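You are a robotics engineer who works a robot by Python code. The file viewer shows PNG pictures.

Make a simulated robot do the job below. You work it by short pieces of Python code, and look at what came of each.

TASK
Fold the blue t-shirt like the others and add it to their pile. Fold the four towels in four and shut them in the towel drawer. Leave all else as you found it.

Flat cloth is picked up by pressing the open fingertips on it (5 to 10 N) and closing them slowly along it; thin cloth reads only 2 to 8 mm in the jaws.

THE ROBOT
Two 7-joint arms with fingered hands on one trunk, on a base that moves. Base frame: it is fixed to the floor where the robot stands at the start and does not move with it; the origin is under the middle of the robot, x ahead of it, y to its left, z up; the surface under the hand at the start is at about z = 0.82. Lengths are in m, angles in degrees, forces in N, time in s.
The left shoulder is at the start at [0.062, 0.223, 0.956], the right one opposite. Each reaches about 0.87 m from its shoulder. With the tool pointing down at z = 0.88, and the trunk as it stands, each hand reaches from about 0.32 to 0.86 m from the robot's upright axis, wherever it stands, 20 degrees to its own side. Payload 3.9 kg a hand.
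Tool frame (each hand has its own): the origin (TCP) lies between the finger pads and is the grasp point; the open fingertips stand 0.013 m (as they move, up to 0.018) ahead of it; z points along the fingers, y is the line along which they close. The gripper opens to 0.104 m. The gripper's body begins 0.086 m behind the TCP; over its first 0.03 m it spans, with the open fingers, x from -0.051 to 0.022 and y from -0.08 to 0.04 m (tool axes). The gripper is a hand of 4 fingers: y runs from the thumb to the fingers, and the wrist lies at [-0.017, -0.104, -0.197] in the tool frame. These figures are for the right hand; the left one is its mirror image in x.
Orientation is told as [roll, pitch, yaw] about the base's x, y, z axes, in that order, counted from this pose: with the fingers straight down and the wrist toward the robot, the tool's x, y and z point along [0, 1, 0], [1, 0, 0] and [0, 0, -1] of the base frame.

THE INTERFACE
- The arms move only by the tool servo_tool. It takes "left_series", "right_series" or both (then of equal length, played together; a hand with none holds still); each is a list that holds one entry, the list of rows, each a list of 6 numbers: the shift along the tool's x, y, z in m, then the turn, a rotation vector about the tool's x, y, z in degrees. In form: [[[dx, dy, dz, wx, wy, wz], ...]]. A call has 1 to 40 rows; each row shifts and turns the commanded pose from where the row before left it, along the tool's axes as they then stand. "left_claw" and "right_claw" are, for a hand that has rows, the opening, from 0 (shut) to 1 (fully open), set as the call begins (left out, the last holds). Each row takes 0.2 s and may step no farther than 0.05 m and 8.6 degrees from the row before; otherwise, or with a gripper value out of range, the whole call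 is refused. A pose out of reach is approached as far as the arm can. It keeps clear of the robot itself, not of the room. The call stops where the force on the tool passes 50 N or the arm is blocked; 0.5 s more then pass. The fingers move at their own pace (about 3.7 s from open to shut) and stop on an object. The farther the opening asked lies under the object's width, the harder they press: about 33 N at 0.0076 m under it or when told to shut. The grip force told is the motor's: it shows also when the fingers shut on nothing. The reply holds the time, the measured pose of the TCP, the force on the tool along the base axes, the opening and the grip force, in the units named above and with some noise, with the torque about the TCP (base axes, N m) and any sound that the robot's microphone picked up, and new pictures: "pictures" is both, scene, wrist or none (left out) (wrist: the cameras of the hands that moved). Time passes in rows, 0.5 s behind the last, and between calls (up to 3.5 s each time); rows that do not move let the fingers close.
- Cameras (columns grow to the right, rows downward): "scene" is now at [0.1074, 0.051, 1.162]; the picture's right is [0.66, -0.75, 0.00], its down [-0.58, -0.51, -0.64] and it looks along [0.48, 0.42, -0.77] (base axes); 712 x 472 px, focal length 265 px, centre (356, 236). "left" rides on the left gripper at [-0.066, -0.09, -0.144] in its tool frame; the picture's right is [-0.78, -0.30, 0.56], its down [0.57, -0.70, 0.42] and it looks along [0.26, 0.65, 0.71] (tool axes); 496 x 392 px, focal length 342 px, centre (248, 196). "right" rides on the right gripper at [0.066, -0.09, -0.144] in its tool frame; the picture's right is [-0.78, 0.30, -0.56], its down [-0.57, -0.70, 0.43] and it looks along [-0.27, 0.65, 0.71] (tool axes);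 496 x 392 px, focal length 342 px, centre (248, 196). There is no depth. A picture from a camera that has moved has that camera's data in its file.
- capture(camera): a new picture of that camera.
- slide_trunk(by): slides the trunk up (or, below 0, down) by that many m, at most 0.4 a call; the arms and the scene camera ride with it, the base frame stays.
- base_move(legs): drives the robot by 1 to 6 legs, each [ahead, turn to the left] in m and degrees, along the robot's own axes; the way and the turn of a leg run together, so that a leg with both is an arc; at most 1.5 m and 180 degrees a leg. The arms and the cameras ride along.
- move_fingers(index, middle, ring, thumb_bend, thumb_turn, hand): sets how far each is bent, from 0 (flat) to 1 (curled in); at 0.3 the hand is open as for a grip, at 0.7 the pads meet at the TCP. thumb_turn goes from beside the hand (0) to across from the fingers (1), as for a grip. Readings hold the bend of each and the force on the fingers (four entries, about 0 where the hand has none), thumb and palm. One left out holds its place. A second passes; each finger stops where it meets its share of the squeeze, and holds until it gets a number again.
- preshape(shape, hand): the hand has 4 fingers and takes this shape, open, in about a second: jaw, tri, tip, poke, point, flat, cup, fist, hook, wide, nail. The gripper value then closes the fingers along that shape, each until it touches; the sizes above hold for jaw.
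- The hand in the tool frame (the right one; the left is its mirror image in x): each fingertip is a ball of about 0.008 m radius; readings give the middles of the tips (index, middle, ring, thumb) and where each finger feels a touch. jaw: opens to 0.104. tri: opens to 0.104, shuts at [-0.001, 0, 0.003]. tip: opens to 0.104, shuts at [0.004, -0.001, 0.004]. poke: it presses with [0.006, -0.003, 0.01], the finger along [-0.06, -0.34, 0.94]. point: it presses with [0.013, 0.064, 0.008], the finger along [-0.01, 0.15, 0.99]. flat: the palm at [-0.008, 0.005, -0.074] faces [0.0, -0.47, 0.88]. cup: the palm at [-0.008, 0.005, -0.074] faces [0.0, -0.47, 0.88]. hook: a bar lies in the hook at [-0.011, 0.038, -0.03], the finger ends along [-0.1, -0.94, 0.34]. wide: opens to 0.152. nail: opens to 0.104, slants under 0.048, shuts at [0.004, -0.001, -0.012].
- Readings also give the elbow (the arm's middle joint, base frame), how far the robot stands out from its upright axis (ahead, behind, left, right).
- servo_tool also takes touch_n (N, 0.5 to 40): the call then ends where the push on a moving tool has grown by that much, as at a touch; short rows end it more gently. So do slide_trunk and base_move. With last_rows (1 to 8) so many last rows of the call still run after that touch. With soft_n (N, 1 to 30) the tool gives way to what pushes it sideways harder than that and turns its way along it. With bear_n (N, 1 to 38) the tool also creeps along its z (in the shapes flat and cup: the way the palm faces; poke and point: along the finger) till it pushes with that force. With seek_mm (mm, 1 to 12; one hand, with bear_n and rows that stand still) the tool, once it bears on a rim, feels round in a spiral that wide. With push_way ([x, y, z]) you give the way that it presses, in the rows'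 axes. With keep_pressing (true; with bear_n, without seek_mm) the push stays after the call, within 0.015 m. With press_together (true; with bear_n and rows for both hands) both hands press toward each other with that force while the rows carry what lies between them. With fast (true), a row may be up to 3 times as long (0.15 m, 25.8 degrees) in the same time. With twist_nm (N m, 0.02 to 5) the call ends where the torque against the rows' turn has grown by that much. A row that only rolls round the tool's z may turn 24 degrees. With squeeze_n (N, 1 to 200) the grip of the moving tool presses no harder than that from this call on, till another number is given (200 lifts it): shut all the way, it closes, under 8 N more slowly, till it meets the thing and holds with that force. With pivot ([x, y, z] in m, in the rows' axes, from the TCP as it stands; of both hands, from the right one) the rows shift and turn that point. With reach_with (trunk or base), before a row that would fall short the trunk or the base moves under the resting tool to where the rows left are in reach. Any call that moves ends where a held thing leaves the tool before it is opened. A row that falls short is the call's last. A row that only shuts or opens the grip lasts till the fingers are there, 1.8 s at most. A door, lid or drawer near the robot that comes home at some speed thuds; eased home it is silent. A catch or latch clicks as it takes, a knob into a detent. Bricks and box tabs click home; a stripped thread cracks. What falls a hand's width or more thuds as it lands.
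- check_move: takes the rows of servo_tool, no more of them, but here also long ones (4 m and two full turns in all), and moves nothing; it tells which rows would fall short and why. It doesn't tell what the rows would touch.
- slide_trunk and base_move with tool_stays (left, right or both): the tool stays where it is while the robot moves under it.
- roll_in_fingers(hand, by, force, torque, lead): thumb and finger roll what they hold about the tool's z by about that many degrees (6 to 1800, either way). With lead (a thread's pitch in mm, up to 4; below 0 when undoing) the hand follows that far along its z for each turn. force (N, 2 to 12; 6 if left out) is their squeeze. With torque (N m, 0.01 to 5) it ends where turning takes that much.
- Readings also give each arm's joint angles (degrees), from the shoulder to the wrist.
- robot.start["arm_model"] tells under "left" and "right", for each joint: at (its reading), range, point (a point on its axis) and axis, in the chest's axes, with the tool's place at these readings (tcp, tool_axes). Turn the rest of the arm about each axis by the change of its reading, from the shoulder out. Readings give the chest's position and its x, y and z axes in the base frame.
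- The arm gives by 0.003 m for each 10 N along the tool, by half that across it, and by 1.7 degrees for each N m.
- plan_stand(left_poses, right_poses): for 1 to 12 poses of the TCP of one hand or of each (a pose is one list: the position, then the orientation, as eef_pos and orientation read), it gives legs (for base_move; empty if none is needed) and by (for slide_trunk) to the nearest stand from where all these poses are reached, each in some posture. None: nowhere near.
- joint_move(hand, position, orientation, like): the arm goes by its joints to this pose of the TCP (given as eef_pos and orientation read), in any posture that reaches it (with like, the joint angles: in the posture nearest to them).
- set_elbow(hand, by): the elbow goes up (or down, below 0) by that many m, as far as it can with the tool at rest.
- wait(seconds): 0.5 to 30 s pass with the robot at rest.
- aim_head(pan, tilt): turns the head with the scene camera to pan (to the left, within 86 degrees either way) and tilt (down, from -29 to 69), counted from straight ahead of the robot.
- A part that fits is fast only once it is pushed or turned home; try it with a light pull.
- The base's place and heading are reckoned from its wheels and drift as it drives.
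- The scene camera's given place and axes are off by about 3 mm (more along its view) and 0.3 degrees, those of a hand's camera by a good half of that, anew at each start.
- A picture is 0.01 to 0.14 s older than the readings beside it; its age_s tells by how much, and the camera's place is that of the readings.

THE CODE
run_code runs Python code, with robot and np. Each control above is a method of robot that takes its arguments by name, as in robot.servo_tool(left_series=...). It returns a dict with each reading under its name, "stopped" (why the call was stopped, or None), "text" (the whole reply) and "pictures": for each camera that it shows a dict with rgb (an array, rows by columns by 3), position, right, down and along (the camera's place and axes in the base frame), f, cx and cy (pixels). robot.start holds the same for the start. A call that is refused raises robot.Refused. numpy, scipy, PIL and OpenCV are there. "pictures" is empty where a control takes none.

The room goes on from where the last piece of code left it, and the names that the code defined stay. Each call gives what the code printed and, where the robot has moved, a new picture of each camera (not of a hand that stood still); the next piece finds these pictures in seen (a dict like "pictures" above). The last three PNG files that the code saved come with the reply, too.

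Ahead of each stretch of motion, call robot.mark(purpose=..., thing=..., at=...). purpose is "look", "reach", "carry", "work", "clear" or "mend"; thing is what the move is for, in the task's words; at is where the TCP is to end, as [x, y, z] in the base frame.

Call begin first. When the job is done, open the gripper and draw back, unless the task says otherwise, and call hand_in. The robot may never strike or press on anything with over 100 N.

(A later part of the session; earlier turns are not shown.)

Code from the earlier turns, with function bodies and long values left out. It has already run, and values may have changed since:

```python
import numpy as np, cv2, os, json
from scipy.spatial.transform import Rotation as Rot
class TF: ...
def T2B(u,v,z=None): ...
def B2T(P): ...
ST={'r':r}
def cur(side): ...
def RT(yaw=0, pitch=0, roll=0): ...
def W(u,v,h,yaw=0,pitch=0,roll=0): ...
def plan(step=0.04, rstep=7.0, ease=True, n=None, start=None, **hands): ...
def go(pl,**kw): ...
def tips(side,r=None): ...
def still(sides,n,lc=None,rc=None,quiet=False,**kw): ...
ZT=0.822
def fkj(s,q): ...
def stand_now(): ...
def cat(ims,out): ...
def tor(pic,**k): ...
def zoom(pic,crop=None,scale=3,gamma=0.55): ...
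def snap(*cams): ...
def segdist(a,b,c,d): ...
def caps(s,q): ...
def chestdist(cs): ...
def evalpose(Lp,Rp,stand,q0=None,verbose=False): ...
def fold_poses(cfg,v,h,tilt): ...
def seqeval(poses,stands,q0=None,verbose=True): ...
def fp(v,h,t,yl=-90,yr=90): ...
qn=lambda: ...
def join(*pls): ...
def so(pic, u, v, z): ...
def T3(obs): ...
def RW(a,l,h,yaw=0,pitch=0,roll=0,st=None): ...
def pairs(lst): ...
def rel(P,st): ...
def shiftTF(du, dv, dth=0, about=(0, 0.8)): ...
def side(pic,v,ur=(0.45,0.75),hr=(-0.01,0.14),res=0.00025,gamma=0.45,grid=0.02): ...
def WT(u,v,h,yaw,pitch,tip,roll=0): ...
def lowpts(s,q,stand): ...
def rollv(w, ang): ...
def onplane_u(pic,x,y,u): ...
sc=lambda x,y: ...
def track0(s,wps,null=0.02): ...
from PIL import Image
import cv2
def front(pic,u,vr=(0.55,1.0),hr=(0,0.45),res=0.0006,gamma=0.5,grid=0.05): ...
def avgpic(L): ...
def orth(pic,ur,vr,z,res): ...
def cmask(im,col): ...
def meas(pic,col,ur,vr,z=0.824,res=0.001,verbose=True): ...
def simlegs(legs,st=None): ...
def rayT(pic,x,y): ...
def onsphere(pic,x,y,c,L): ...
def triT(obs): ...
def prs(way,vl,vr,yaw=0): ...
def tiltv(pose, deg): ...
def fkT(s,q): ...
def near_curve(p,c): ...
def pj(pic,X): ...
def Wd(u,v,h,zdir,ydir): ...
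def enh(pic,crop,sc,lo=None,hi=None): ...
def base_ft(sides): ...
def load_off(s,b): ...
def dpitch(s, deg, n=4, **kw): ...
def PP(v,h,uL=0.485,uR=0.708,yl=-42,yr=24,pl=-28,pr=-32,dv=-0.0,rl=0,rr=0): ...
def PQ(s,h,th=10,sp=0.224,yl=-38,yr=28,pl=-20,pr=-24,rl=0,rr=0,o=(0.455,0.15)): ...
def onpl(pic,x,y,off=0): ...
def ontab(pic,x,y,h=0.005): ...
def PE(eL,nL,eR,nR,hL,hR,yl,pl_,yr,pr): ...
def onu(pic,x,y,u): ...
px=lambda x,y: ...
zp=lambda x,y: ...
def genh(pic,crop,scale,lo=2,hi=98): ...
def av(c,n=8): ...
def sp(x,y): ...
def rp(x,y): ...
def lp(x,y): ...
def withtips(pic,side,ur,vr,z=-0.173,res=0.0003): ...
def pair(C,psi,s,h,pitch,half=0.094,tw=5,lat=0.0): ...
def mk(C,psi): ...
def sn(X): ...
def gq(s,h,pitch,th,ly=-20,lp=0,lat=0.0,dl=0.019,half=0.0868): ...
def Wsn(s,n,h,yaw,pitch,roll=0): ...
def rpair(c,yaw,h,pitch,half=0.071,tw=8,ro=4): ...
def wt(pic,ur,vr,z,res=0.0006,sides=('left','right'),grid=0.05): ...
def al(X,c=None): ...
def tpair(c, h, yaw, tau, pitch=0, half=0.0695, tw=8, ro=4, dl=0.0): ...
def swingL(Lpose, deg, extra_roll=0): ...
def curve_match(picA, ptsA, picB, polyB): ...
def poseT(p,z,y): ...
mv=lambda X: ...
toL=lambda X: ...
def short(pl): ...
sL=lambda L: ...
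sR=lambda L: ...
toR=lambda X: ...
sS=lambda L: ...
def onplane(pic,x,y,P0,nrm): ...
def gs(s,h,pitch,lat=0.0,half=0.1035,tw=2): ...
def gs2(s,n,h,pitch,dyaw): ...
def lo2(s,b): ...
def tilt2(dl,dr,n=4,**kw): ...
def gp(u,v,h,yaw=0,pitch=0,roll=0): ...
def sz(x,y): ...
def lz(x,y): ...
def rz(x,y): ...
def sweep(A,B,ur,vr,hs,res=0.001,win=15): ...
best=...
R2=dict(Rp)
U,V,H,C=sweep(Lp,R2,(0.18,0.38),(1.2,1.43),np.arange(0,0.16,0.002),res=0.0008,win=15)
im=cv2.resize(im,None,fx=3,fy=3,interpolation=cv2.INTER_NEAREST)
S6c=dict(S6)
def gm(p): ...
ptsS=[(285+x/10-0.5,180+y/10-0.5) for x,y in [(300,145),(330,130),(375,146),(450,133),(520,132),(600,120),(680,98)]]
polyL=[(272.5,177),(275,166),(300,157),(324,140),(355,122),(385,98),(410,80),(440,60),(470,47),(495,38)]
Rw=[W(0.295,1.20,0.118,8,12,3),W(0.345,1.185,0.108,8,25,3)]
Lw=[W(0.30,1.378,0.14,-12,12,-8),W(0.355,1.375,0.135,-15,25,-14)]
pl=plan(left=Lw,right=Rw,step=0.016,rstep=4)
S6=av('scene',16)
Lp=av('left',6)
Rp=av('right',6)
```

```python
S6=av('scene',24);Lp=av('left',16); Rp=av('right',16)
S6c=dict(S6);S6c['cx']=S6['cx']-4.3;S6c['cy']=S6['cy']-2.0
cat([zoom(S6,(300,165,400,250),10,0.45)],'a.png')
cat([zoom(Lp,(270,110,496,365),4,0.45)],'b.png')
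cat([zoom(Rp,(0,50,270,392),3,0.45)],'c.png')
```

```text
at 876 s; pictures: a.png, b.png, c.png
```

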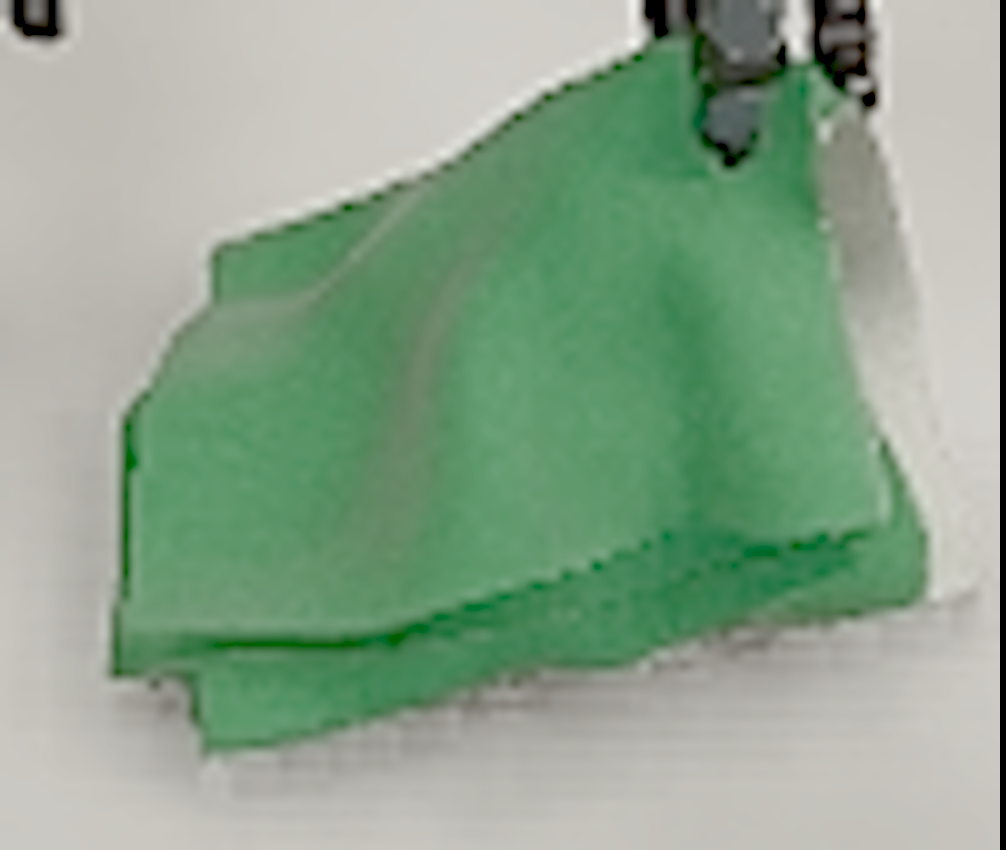

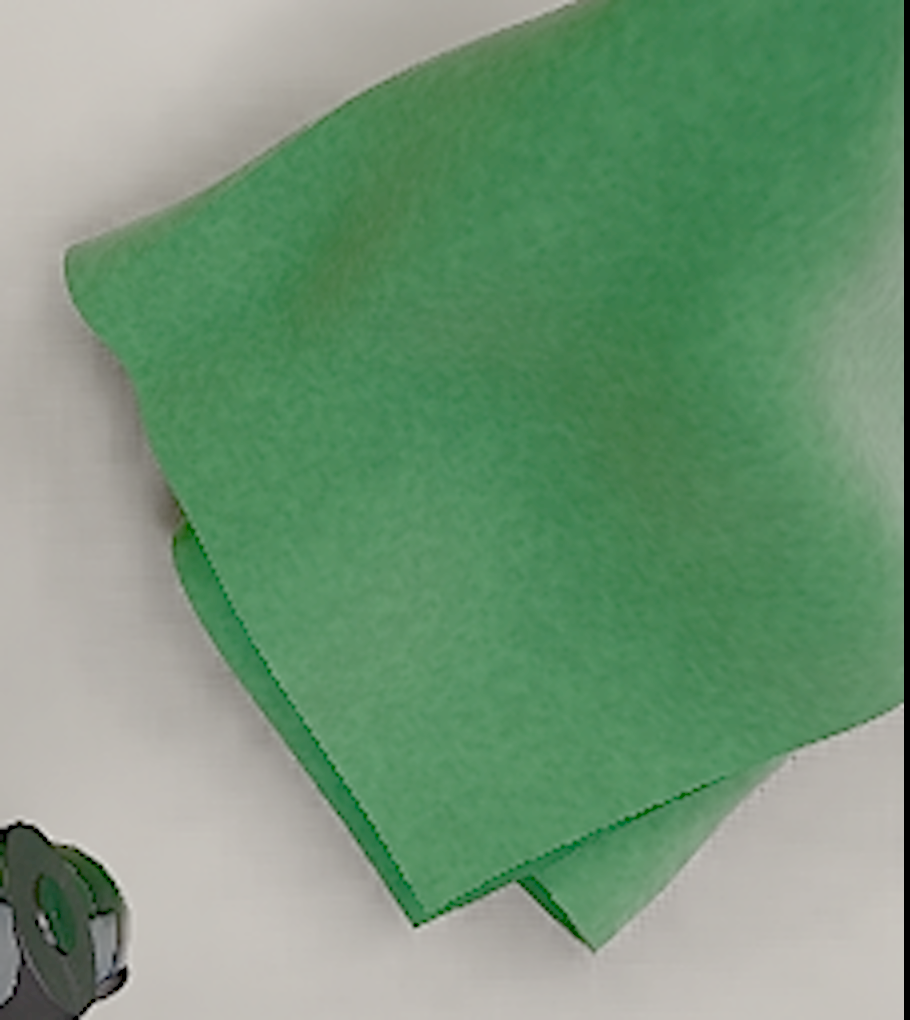

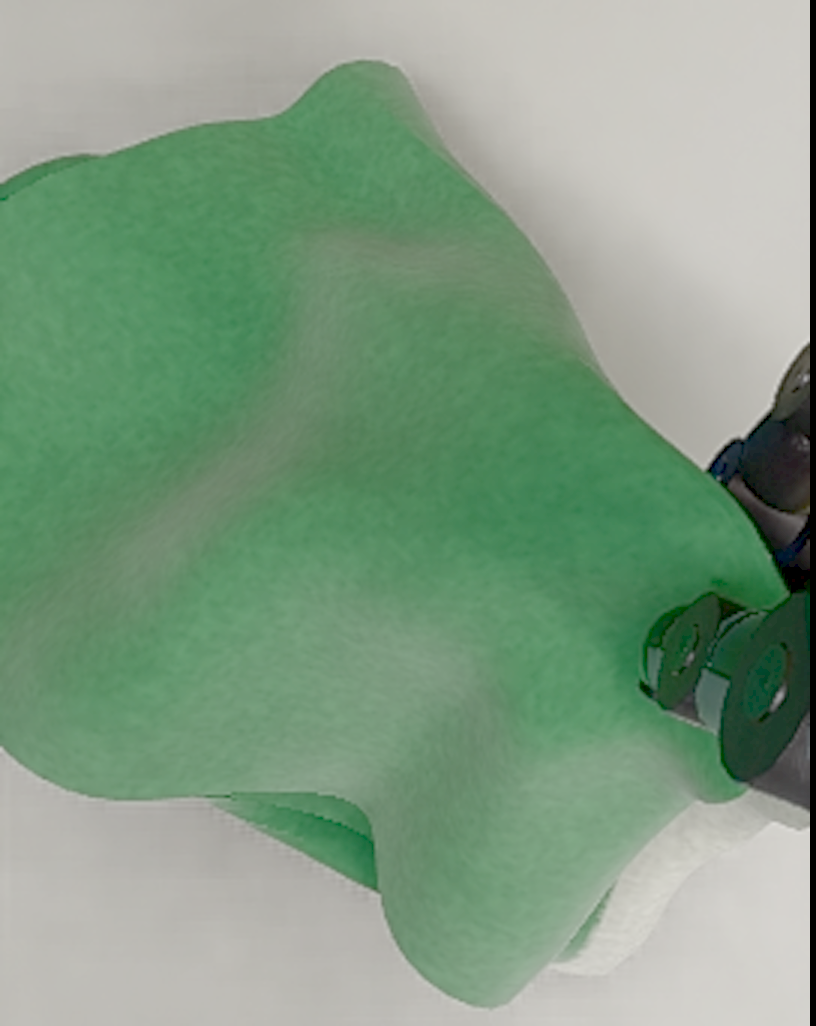

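```python
def sz(x,y): return (S6c,300+x/10-0.5,165+y/10-0.5)
def lz(x,y): return (Lp,270+x/4-0.5,110+y/4-0.5)
def rz(x,y): return (Rp,x/3-0.5,50+y/3-0.5)
print('outer corner',triT([sz(135,640),lz(427,917)]))
print('inner corner',triT([sz(115,675),lz(416,926)]))
print('far corner',triT([sz(205,752),lz(595,950)]))
print('crest end',triT([sz(215,250),lz(68,250),rz(385,62)]),triT([lz(68,250),rz(385,62)]))
print('valley',triT([lz(130,375),rz(277,117)]))
print('inner turn',triT([lz(173,545),rz(75,156)]),triT([sz(125,420),lz(173,545),rz(75,156)]))
E=[(68,250),(70,290),(100,335),(130,375),(150,440),(185,510),(260,650),(340,785),(427,917)]
polyR=[rz(*p)[1:] for p in [(405,75),(385,62),(350,63),(320,82),(277,117),(210,127),(150,142),(100,155),(50,175),(0,200)]]
print(curve_match(Lp,[lz(*p)[1:] for p in E[:7]],Rp,polyR))
polyR=[rz(*p)[1:] for p in [(385,62),(405,72),(440,140),(490,195),(545,260),(590,350),(625,405),(710,475),(760,535),(785,595)]]
print(curve_match(Lp,[lz(*p)[1:] for p in [(130,225),(210,187),(290,138),(370,88),(470,45),(575,3)]],Rp,polyR))
polyL=[lz(*p)[1:] for p in [(66,255),(130,225),(210,187),(290,138),(370,88),(470,45),(575,3)]]+[(440,98),(465,80),(495,62)]
print(curve_match(S6c,[sz(*p)[1:] for p in [(270,235),(350,207),(430,178),(500,130),(580,80)]],Lp,polyL))
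```

```text
outer corner (array([0.2646, 1.3492, 0.021 ]), [0.0023, 0.0023])
inner corner (array([0.2621, 1.3538, 0.0108]), [0.0005, 0.0005])
far corner (array([0.2375, 1.3311, 0.0077]), [0.0, 0.0])
crest end (array([0.4103, 1.3189, 0.0212]), [0.0047, 0.0052, 0.0016]) (array([0.4068, 1.3155, 0.0354]), [0.0004, 0.0004])
valley (array([0.3796, 1.3233, 0.0318]), [0.0004, 0.0004])
inner turn (array([0.3452, 1.3409, 0.0384]), [0.002, 0.002]) (array([0.3458, 1.3458, 0.0204]), [0.004, 0.0063, 0.0027])
[[0.4083 1.3149 0.0313]
 [0.4006 1.3208 0.0345]
 [0.3894 1.3225 0.0332]
 [0.3789 1.3236 0.0328]
 [0.3657 1.3299 0.0364]
 [0.3505 1.3345 0.0424]
 [0.3243 1.3414 0.0446]]
[[0.3957 1.3071 0.0632]
 [0.3846 1.2981 0.0924]
 [0.3761 1.2905 0.1167]
 [0.3699 1.2838 0.1347]
 [0.3622 1.279  0.1538]
 [0.356  1.2746 0.1686]]
[[0.4065 1.3069 0.0262]
 [0.394  1.2836 0.0458]
 [0.386  1.2617 0.0613]
 [0.3714 1.2438 0.0886]
 [0.358  1.2247 0.1143]]
at 876 s; pictures: none, as the robot has not moved
```

```python
def frameT(P,yaw,slope,p):
    a=np.radians(yaw);f=np.array([np.cos(a),np.sin(a),0]);rt=np.array([np.sin(a),-np.cos(a),0]);s=np.radians(slope);p=np.radians(p)
    t=np.cos(s)*rt+np.sin(s)*np.array([0,0,1]);nu=np.cross(t,f)
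    z=-(np.cos(p)*nu+np.sin(p)*f);y=np.cos(p)*f-np.sin(p)*nu;x=np.cross(y,z)
    Rz=Rot.from_euler('z',TF.th).as_matrix()
    return (np.array(T2B(P[0],P[1],ZT+P[2])),Rz@np.c_[x,y,z]),f,y,z
print(np.round(frameT([0,0,0],0,0,0)[0][1]-RT(0,0,0),6).any(), np.round(frameT([0,0,0],0,0,20)[0][1]-RT(0,20,0),6).any())
print(ST['r']['left_fingertips'])
def tipsat(w,op):
    o=np.array([[-0.012,0.059,0.003],[0.011,0.06,0.004],[0.035,0.06,0],[0,-0.06,0.001]]);c=np.array([[-0.007,0.008,0.004],[0.011,0.008,0.004],[0.03,0.008,0],[0,-0.009,0.003]])
    return (B2T(w[0]+(c+(o-c)*op)@w[1].T)-[0,0,ZT]).round(3)
for P in ([0.40,1.283,0.05],[0.365,1.297,0.05]):
    w,f,y,z=frameT(P,-20,18,38)
    print(P,tipsat(w,0.7).tolist(),y.round(2),z.round(2));evalpose(w,cur('right'),stand_now(),qn(),True)
    print('finger backs',[(B2T(w[0]+w[1]@np.array(q))-[0,0,ZT]).round(3).tolist() for q in ([0.045,0.062,-0.025],[0.045,0.066,-0.055],[-0.02,0.066,-0.055],[-0.02,0.05,-0.1])])
```

```text
False False
[[-0.01, 0.0394, 0.0041], [0.0107, 0.0381, 0.0029], [0.0332, 0.0391, 0.0013], [0.0, -0.0401, 0.0028]]
[0.4, 1.283, 0.05] [[0.424, 1.254, 0.025], [0.431, 1.273, 0.018], [0.441, 1.293, 0.014], [0.369, 1.303, 0.075]] [ 0.68 -0.45 -0.59] [-0.66 -0.02 -0.75]
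(np.float64(-0.2922607371649302), np.float64(1.2979692500274913), np.float64(-0.5527571029142377), np.float64(1.1593)) err 0.047 mg 7 chest 0.029 arms 0.039 {'left': [86, 1, -61, 9, 92, -82, 2], 'right': [83, 49, -80, 85, 87, -72, 47]}
finger backs [[0.473, 1.296, 0.019], [0.496, 1.295, 0.039], [0.474, 1.237, 0.059], [0.493, 1.245, 0.102]]
[0.365, 1.297, 0.05] [[0.389, 1.268, 0.025], [0.396, 1.287, 0.018], [0.406, 1.307, 0.014], [0.334, 1.317, 0.075]] [ 0.68 -0.45 -0.59] [-0.66 -0.02 -0.75]
(np.float64(-0.2922607371649302), np.float64(1.2979692500274913), np.float64(-0.5527571029142377), np.float64(1.1593)) err 0.013 mg 26 chest 0.043 arms 0.042 {'left': [80, 11, -61, 28, 91, -84, 9], 'right': [83, 49, -80, 85, 87, -72, 47]}
finger backs [[0.438, 1.31, 0.019], [0.461, 1.309, 0.039], [0.439, 1.251, 0.059], [0.458, 1.259, 0.102]]
at 876 s; pictures: none, as the robot has not moved
```

```python
Rw=[W(0.33,1.192,0.17,8,17,3),W(0.28,1.21,0.25,8,0,3)]
Lw=[W(0.32,1.39,0.145,-12,14,-28),W(0.275,1.385,0.16,-8,0,-45)]
o=seqeval(list(zip(Lw,Rw)),[stand_now()]*2,qn())
pl=plan(left=Lw,right=Rw,step=0.018,rstep=4.5)
print(len(pl['left']),short(pl))
r=go(pl,lc=0.6)
S6=av('scene',16);Lp=av('left',6); Rp=av('right',6)
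cat([zoom(S6,(275,120,405,252),7,0.45)],'a.png')
cat([zoom(Lp,None,1.6,0.5),zoom(Rp,None,1.6,0.5)],'b.png')
```

```text
(np.float64(-0.2922607371649302), np.float64(1.2979692500274913), np.float64(-0.5527571029142377), np.float64(1.1593)) err 0.000 mg 40 chest 0.093 arms 0.126 {'left': [76, 67, -75, 104, 94, -49, 53], 'right': [87, 57, -78, 98, 83, -71, 54]}
(np.float64(-0.2922607371649302), np.float64(1.2979692500274913), np.float64(-0.5527571029142377), np.float64(1.1593)) err 0.000 mg 20 chest 0.101 arms 0.138 {'left': [61, 83, -72, 124, 74, -20, 73], 'right': [89, 71, -75, 123, 70, -69, 71]}
12 ok
t=878.5 stopped=None
 L uvh=[0.2751 1.3841 0.1594] rpy=[-44.9   0.1  -8.1] F=[0.1, 0.0, 0.4] w=0.0621 g=0.1 ff=[0.1, 0.0, 0.1, 0.0, 0.1, 0.0] q=[  91   84 -108  124   62   -7   90] elb=[-0.06  1.76  1.25]
 R uvh=[0.2811 1.2094 0.2496] rpy=[3.  0.  7.8] F=[-1.0, -0.9, -1.4] w=0.0024 g=33.2 ff=[0.0, 0.0, 0.0, 0.0, 0.0, 0.0] q=[ 90  71 -75 123  70 -68  71] elb=[-0.01  0.87  1.25]
 base uv=[-0.291  1.3  ] hd=-0.6 chest z=1.158
  | left joints allow a turn about the tool's z of: [350.0, -160.0]
  | right joints allow a turn about the tool's z of: [150.0, -210.0]
at 879 s; pictures: scene, right, left, a.png, b.png
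```

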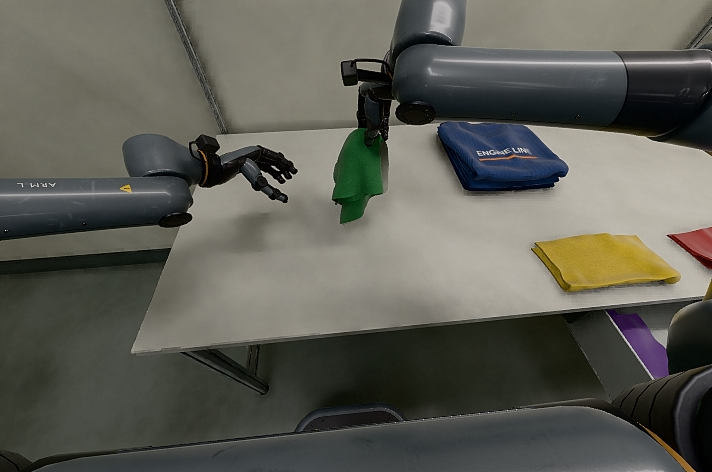

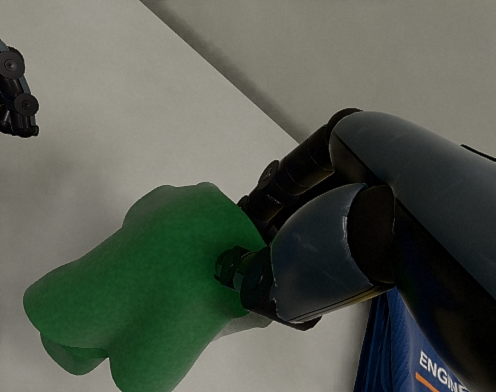

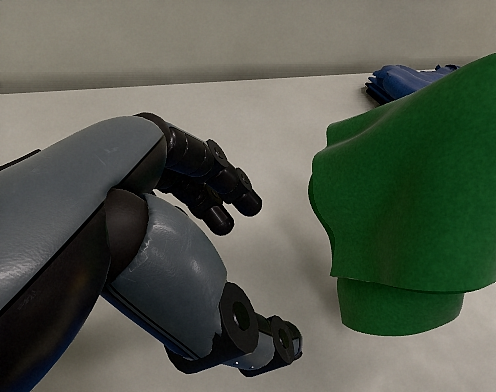

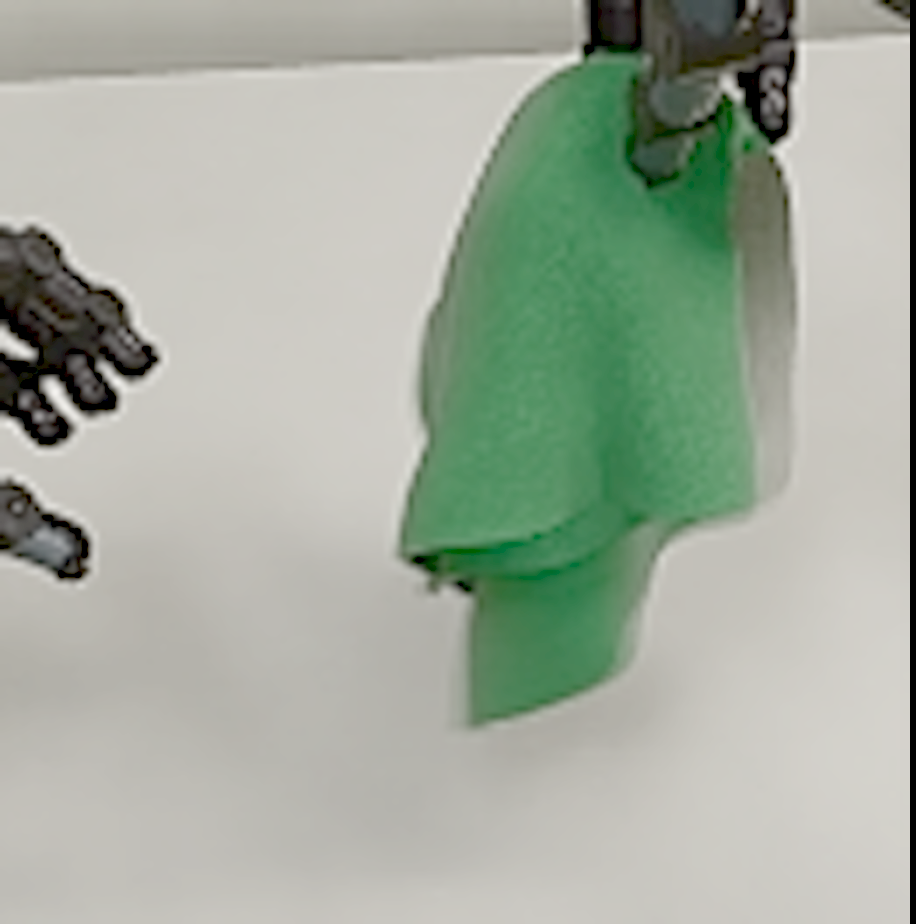

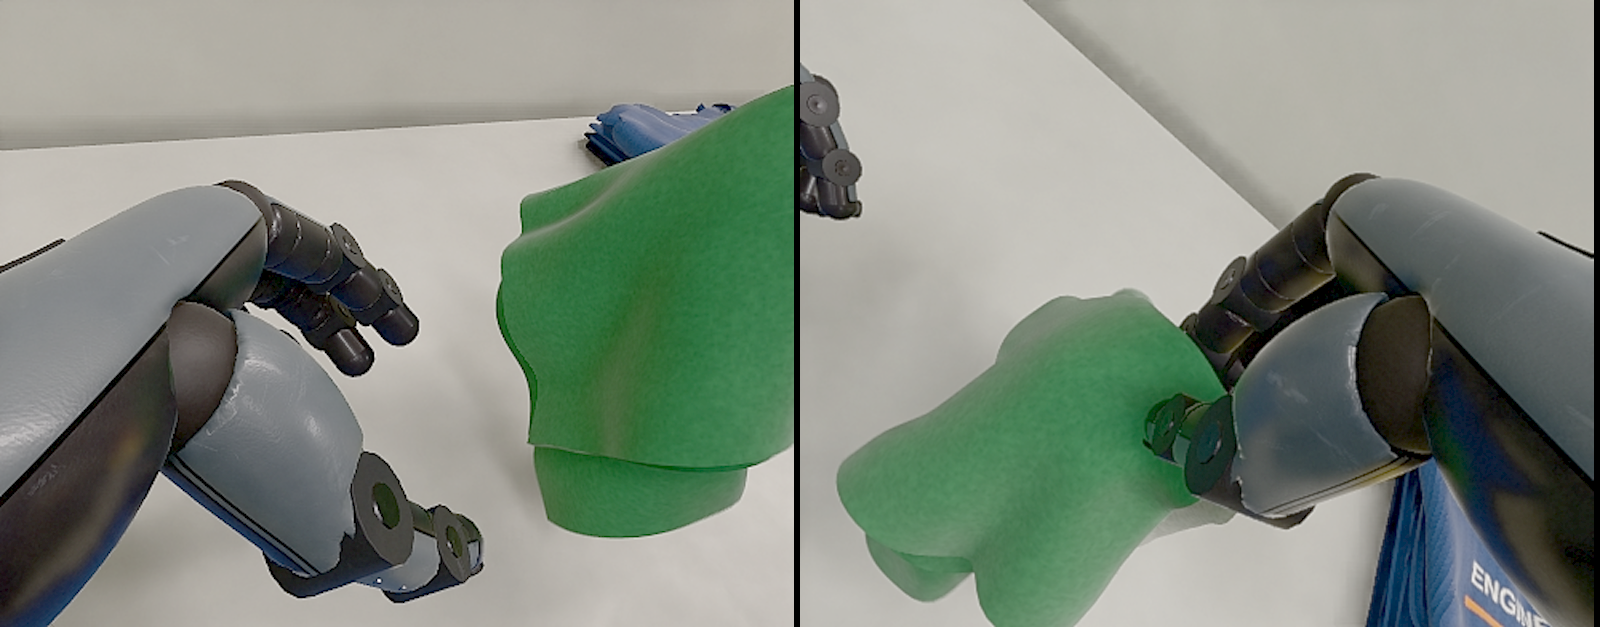

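```python
S6=av('scene',24);Lp=av('left',16); Rp=av('right',16)
S6c=dict(S6);S6c['cx']=S6['cx']-4.3;S6c['cy']=S6['cy']-2.0
cat([zoom(S6,(320,120,400,230),9,0.45)],'a.png')
cat([zoom(Lp,(290,50,496,350),3.5,0.4)],'b.png')
cat([zoom(Rp,(0,160,270,392),4,0.4)],'c.png')
```

```text
at 881 s; pictures: a.png, b.png, c.png
```

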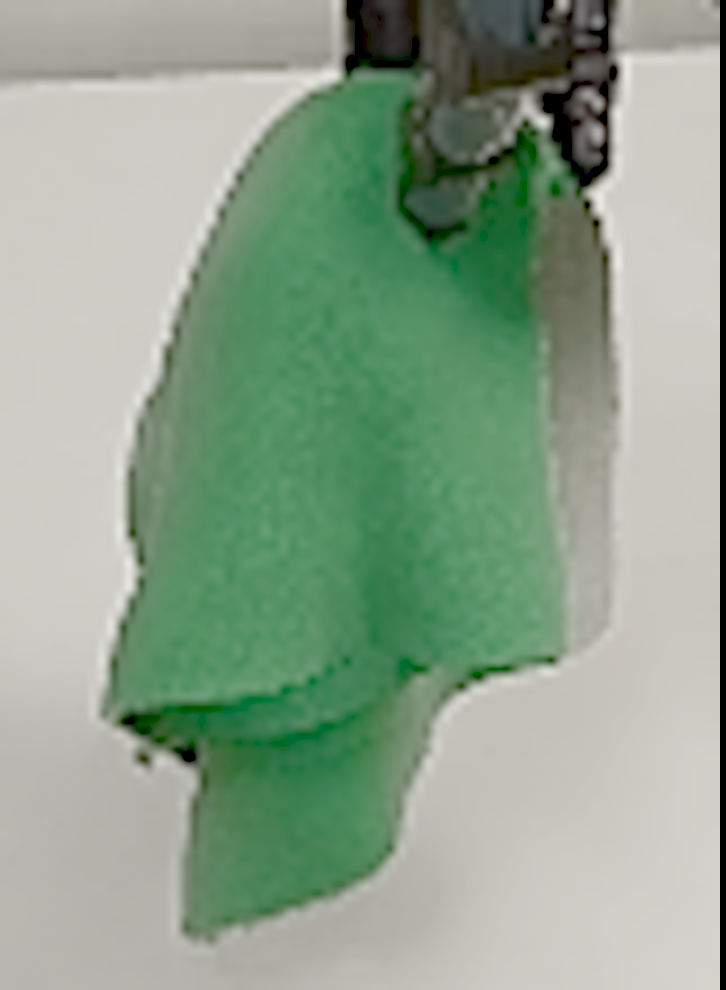

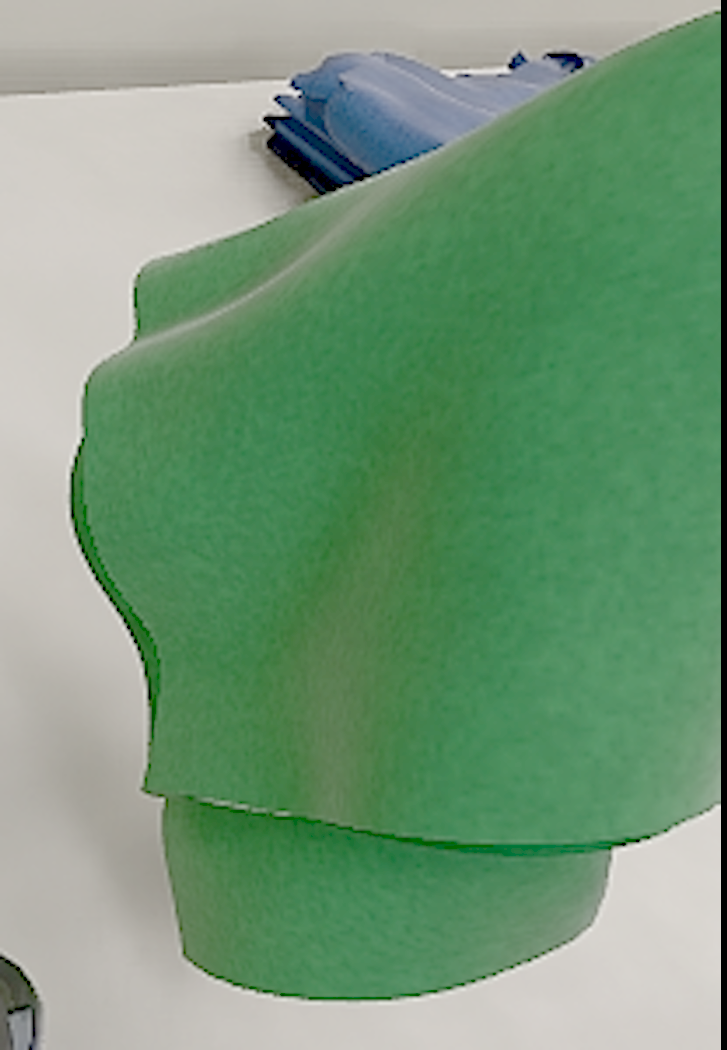

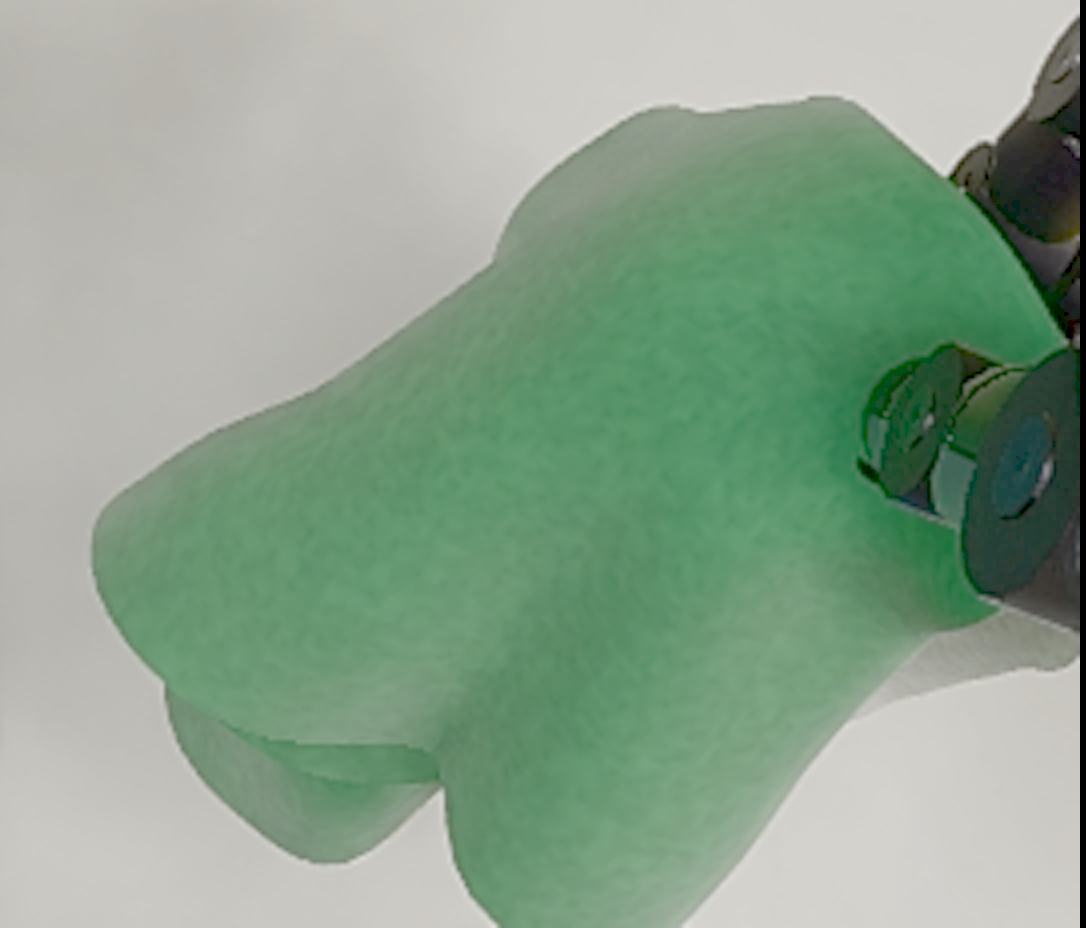

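```python
def sz(x,y): return (S6c,320+x/9-0.5,120+y/9-0.5)
def lz(x,y): return (Lp,290+x/3.5-0.5,50+y/3.5-0.5)
def rz(x,y): return (Rp,x/4-0.5,160+y/4-0.5)
print('near corner?',triT([sz(143,758),lz(143,790)]),triT([sz(105,715),lz(143,790)]))
print('far corner',triT([sz(187,938),lz(185,955)]),triT([sz(187,938),lz(350,998)]))
for q in [(830,97),(670,107),(600,135),(520,205)]:
    print(q,[ (p,triT([lz(*p),rz(*q)])) for p in [(138,270),(90,375),(75,500)]])
# epipolar lines of left-edge points drawn in the scene and right pictures
E=[(138,270),(135,340),(90,375),(82,440),(73,505),(110,590),(150,660),(143,790),(185,955),(350,998),(595,915)]
cols=[(255,0,0),(255,128,0),(255,255,0),(0,255,255),(0,0,255),(255,0,255),(255,255,255),(0,0,0),(128,0,0),(0,0,128),(128,128,0)]
A=zoom(S6,(300,120,420,240),8,0.45).copy();B=zoom(Rp,(0,130,300,392),3.5,0.4).copy()
for e,c in zip(E,cols):
    p,d=rayT(*lz(*e))
    for h in np.arange(0.04,0.24,0.02):
        X=p+(h-p[2])/d[2]*d
        a=(pj(S6c,X)+0.5-[300,120])*8;b_=(pj(Rp,X)+0.5-[0,130])*3.5
        for im,q in ((A,a),(B,b_)):
            if abs(q).max()<3000: cv2.circle(im,tuple(q.astype(int)),3,c,-1);cv2.putText(im,'%d'%round(h*100),tuple(q.astype(int)+4),0,0.35,c,1)
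cat([A],'a.png');cat([B],'b.png')
```

```text
near corner? (array([0.2908, 1.2864, 0.0754]), [0.0013, 0.0013]) (array([0.2853, 1.2971, 0.0945]), [0.0041, 0.0041])
far corner (array([0.2624, 1.2772, 0.034 ]), [0.0001, 0.0001]) (array([0.2289, 1.277 , 0.0762]), [0.0021, 0.0021])
(830, 97) [((138, 270), (array([0.3883, 1.2487, 0.1509]), [0.0005, 0.0005])), ((90, 375), (array([0.4031, 1.2464, 0.117 ]), [0.01, 0.01])), ((75, 500), (array([0.4001, 1.2483, 0.0942]), [0.0269, 0.0269]))]
(670, 107) [((138, 270), (array([0.3541, 1.2752, 0.1689]), [0.0086, 0.0086])), ((90, 375), (array([0.3659, 1.2746, 0.139 ]), [0.0005, 0.0005])), ((75, 500), (array([0.3675, 1.2748, 0.113 ]), [0.0133, 0.0133]))]
(600, 135) [((138, 270), (array([0.3406, 1.283 , 0.1742]), [0.0136, 0.0136])), ((90, 375), (array([0.3515, 1.2827, 0.1451]), [0.0065, 0.0065])), ((75, 500), (array([0.3547, 1.2822, 0.1174]), [0.0061, 0.0061]))]
(520, 205) [((138, 270), (array([0.3246, 1.2885, 0.1785]), [0.022, 0.022])), ((90, 375), (array([0.3347, 1.2881, 0.1496]), [0.0162, 0.0162])), ((75, 500), (array([0.3398, 1.2864, 0.1186]), [0.005, 0.005]))]
at 881 s; pictures: a.png, b.png
```

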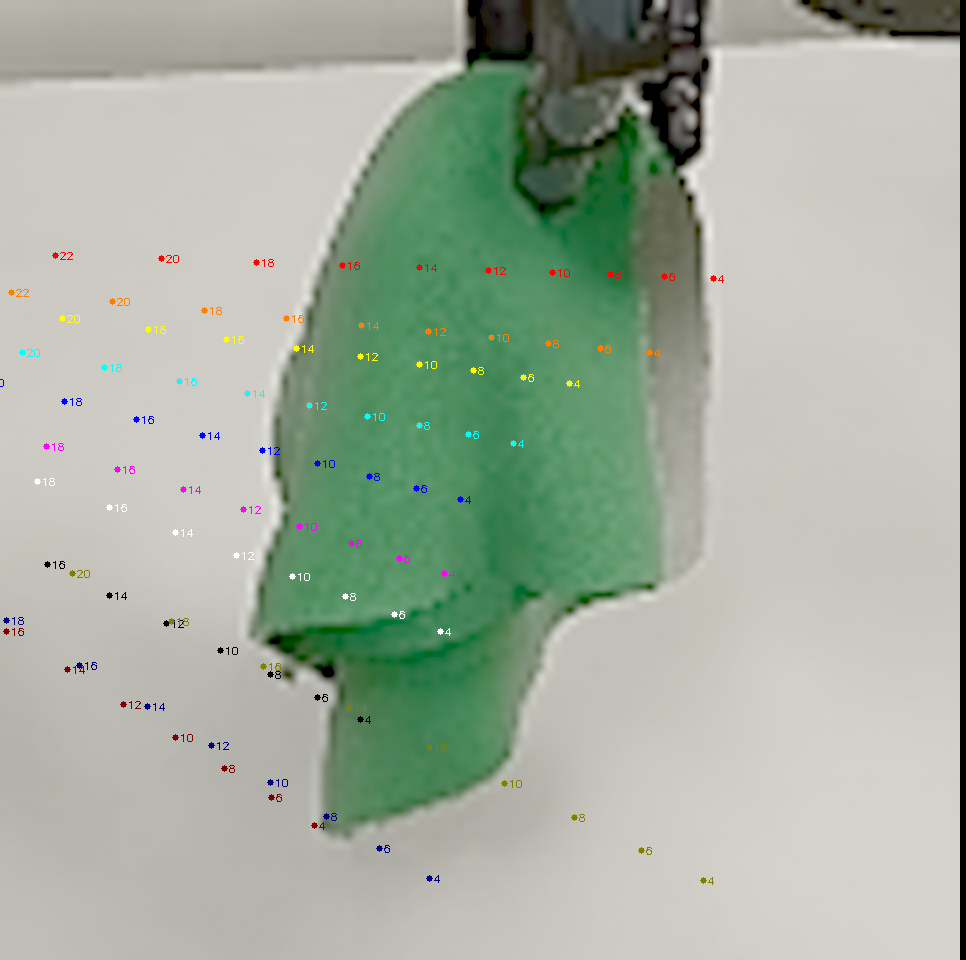

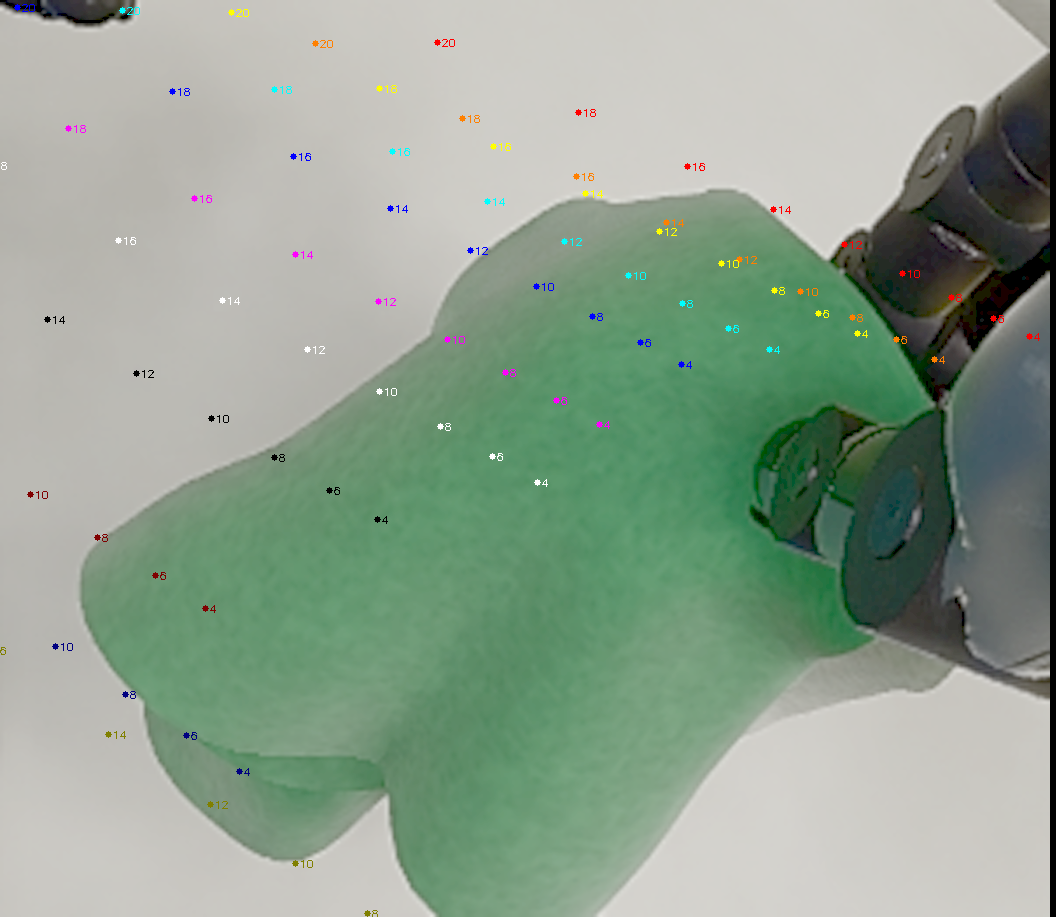

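```python
Rw=[W(0.295,1.205,0.255,50,0,3),W(0.31,1.20,0.26,95,0,3)]
wL=W(0.257,1.27,0.179,-25,10,-51)
pre=(wL[0]-0.095*wL[1][:,2],wL[1])
print(B2T(pre[0])-[0,0,ZT])
Lw=[W(0.29,1.38,0.20,-16,5,-48),pre]
o=seqeval(list(zip(Lw,Rw))+[(wL,Rw[-1])],[stand_now()]*3,qn())
pl=plan(left=Lw,right=Rw,step=0.018,rstep=5)
print(len(pl['left']),short(pl))
```

```text
[0.29761038 1.33252421 0.23787716]
(np.float64(-0.2916928740579171), np.float64(1.2974330303974018), np.float64(-0.5527571029142377), np.float64(1.1584)) err 0.000 mg 31 chest 0.102 arms 0.121 {'left': [64, 77, -60, 113, 110, -36, 43], 'right': [85, 70, -67, 109, 101, -58, 9]}
(np.float64(-0.2916928740579171), np.float64(1.2974330303974018), np.float64(-0.5527571029142377), np.float64(1.1584)) err 0.000 mg 29 chest 0.091 arms 0.064 {'left': [59, 59, -42, 101, 108, -58, 42], 'right': [82, 52, -54, 79, 120, -86, -47]}
(np.float64(-0.2916928740579171), np.float64(1.2974330303974018), np.float64(-0.5527571029142377), np.float64(1.1584)) err 0.000 mg 29 chest 0.091 arms 0.050 {'left': [55, 56, -49, 110, 94, -48, 53], 'right': [81, 52, -53, 79, 119, -86, -47]}
20 ok
at 881 s; pictures: scene
```

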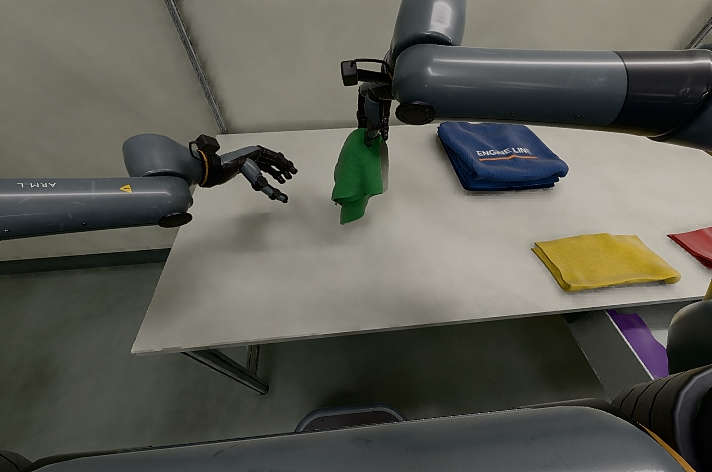

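```python
pre=(wL[0]-0.095*wL[1][:,2]+T2B(0,0.015,0)-T2B(0,0,0)-[0,0,0.012],wL[1])
Lw=[W(0.29,1.385,0.195,-16,5,-48),pre]
pl=plan(left=Lw,right=Rw,step=0.018,rstep=5)
r=go(pl)
r=still(['left'],4,quiet=True)
S6=av('scene',16);Lp=av('left',10); Rp=av('right',10)
cat([zoom(S6,(275,100,425,252),6,0.45)],'a.png')
cat([zoom(Lp,None,1.6,0.45),zoom(Rp,None,1.6,0.45)],'b.png')
```

```text
t=885.7 stopped=None
 L uvh=[0.2972 1.3476 0.2262] rpy=[-50.9  10.1 -25.1] F=[0.1, -0.5, 0.7] w=0.0621 g=0.1 ff=[0.0, 0.0, 0.0, 0.0, 0.0, 0.0] q=[ 116   63 -137   94   20   38  148] elb=[0.   1.67 1.32]
 R uvh=[0.3096 1.2004 0.2598] rpy=[ 3.   0.2 95.3] F=[-1.0, -1.0, -1.1] w=0.0018 g=32.2 ff=[0.1, 0.0, 0.0, 0.1, 0.0, 0.1] q=[ 85  53 -59  78 124 -84 -49] elb=[0.04 0.93 1.22]
 base uv=[-0.291  1.3  ] hd=-0.6 chest z=1.159
  | left joints allow a turn about the tool's z of: [100.0, -10.0]
  | right joints allow a turn about the tool's z of: [220.0, -50.0]
at 888 s; pictures: scene, right, left, a.png, b.png
```

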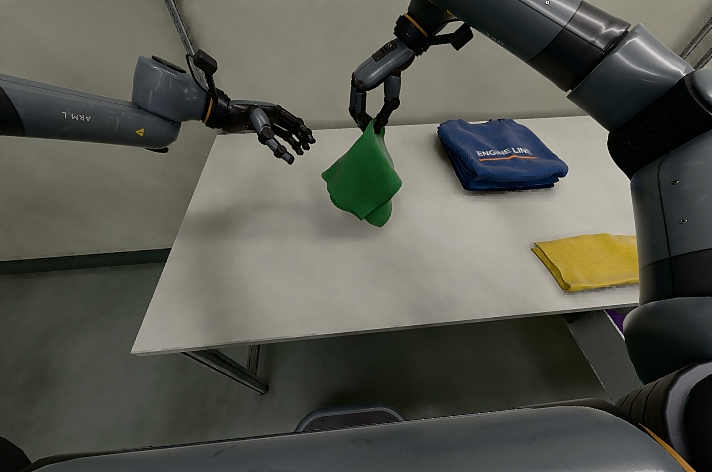

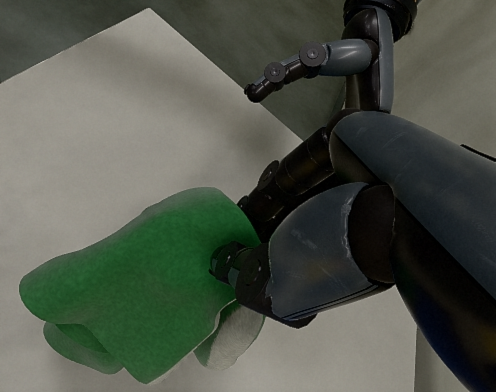

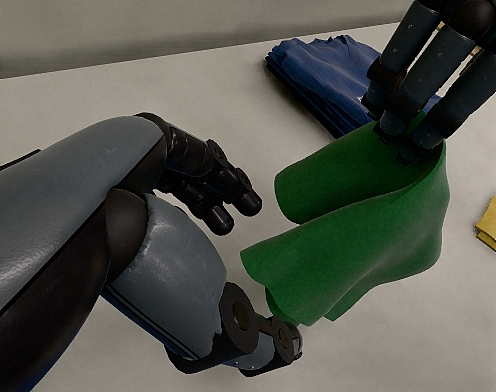

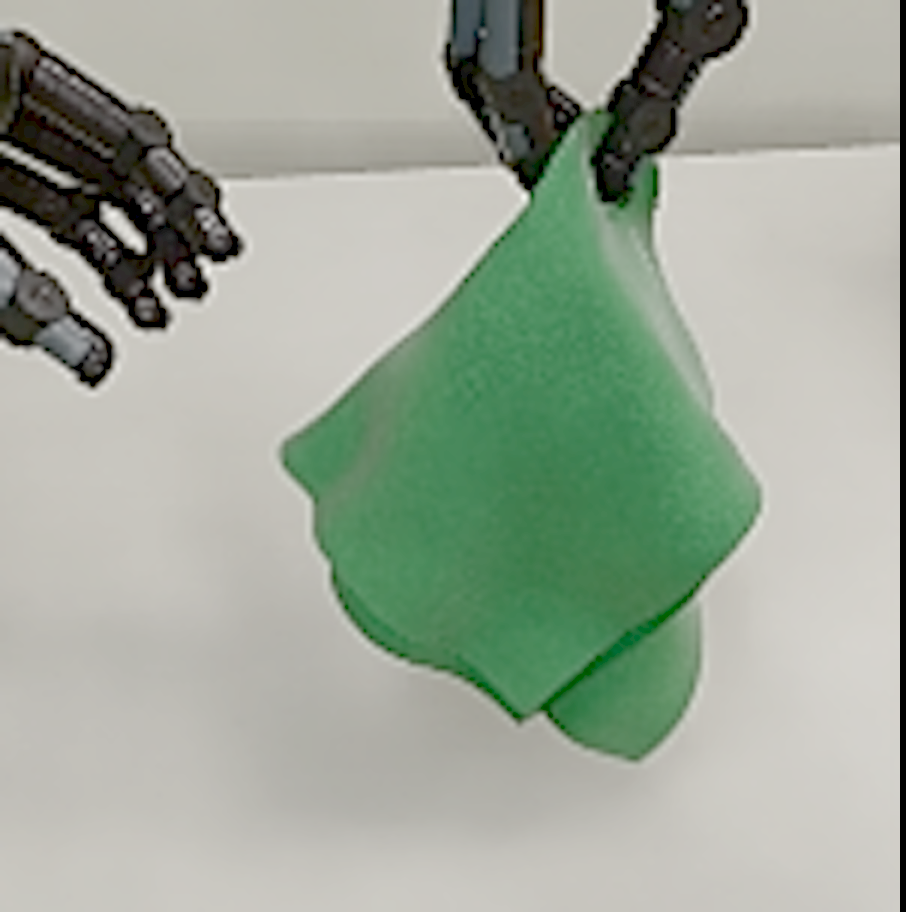

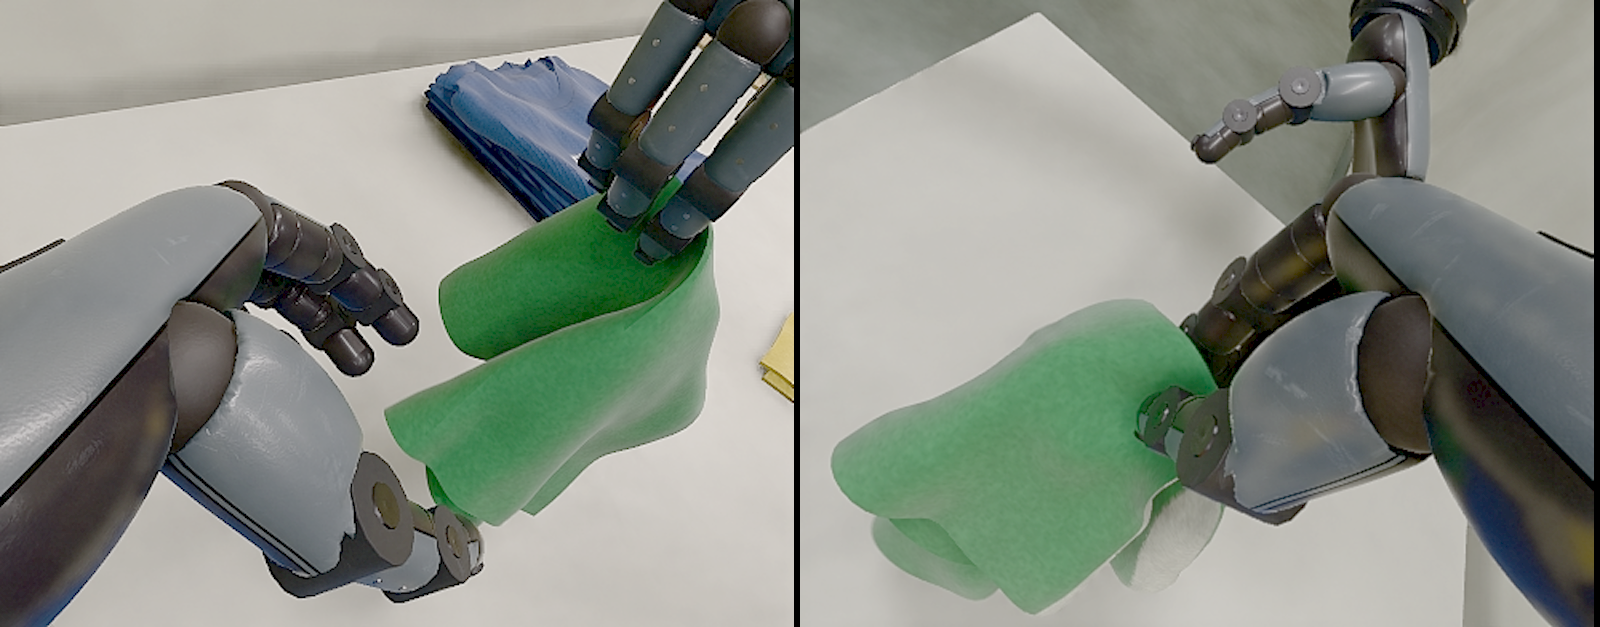

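```python
S6=av('scene',24);Lp=av('left',24); Rp=av('right',10)
S6c=dict(S6);S6c['cx']=S6['cx']-4.3;S6c['cy']=S6['cy']-2.0
cat([zoom(S6,(312,112,412,236),8,0.45)],'a.png')
cat([zoom(Lp,(230,190,400,340),6,0.4)],'b.png')
for s in ('left','right'):
    for t in tips(s): print(s,(t-[0,0,ZT]).round(3),pj(S6c,t-[0,0,ZT]).round(1))
cat([zoom(S6,(270,100,400,180),9,0.6)],'c.png')
```

```text
left [0.329 1.323 0.224] [313.3 142.1]
left [0.332 1.337 0.21 ] [307.3 148. ]
left [0.337 1.352 0.193] [301.5 153.6]
left [0.261 1.363 0.231] [291.8 160.8]
right [0.3   1.215 0.254] [366.9 134.1]
right [0.319 1.211 0.254] [367.4 128.8]
right [0.339 1.206 0.258] [369.  121.5]
right [0.303 1.196 0.26 ] [376.4 130.4]
at 888 s; pictures: a.png, b.png, c.png
```

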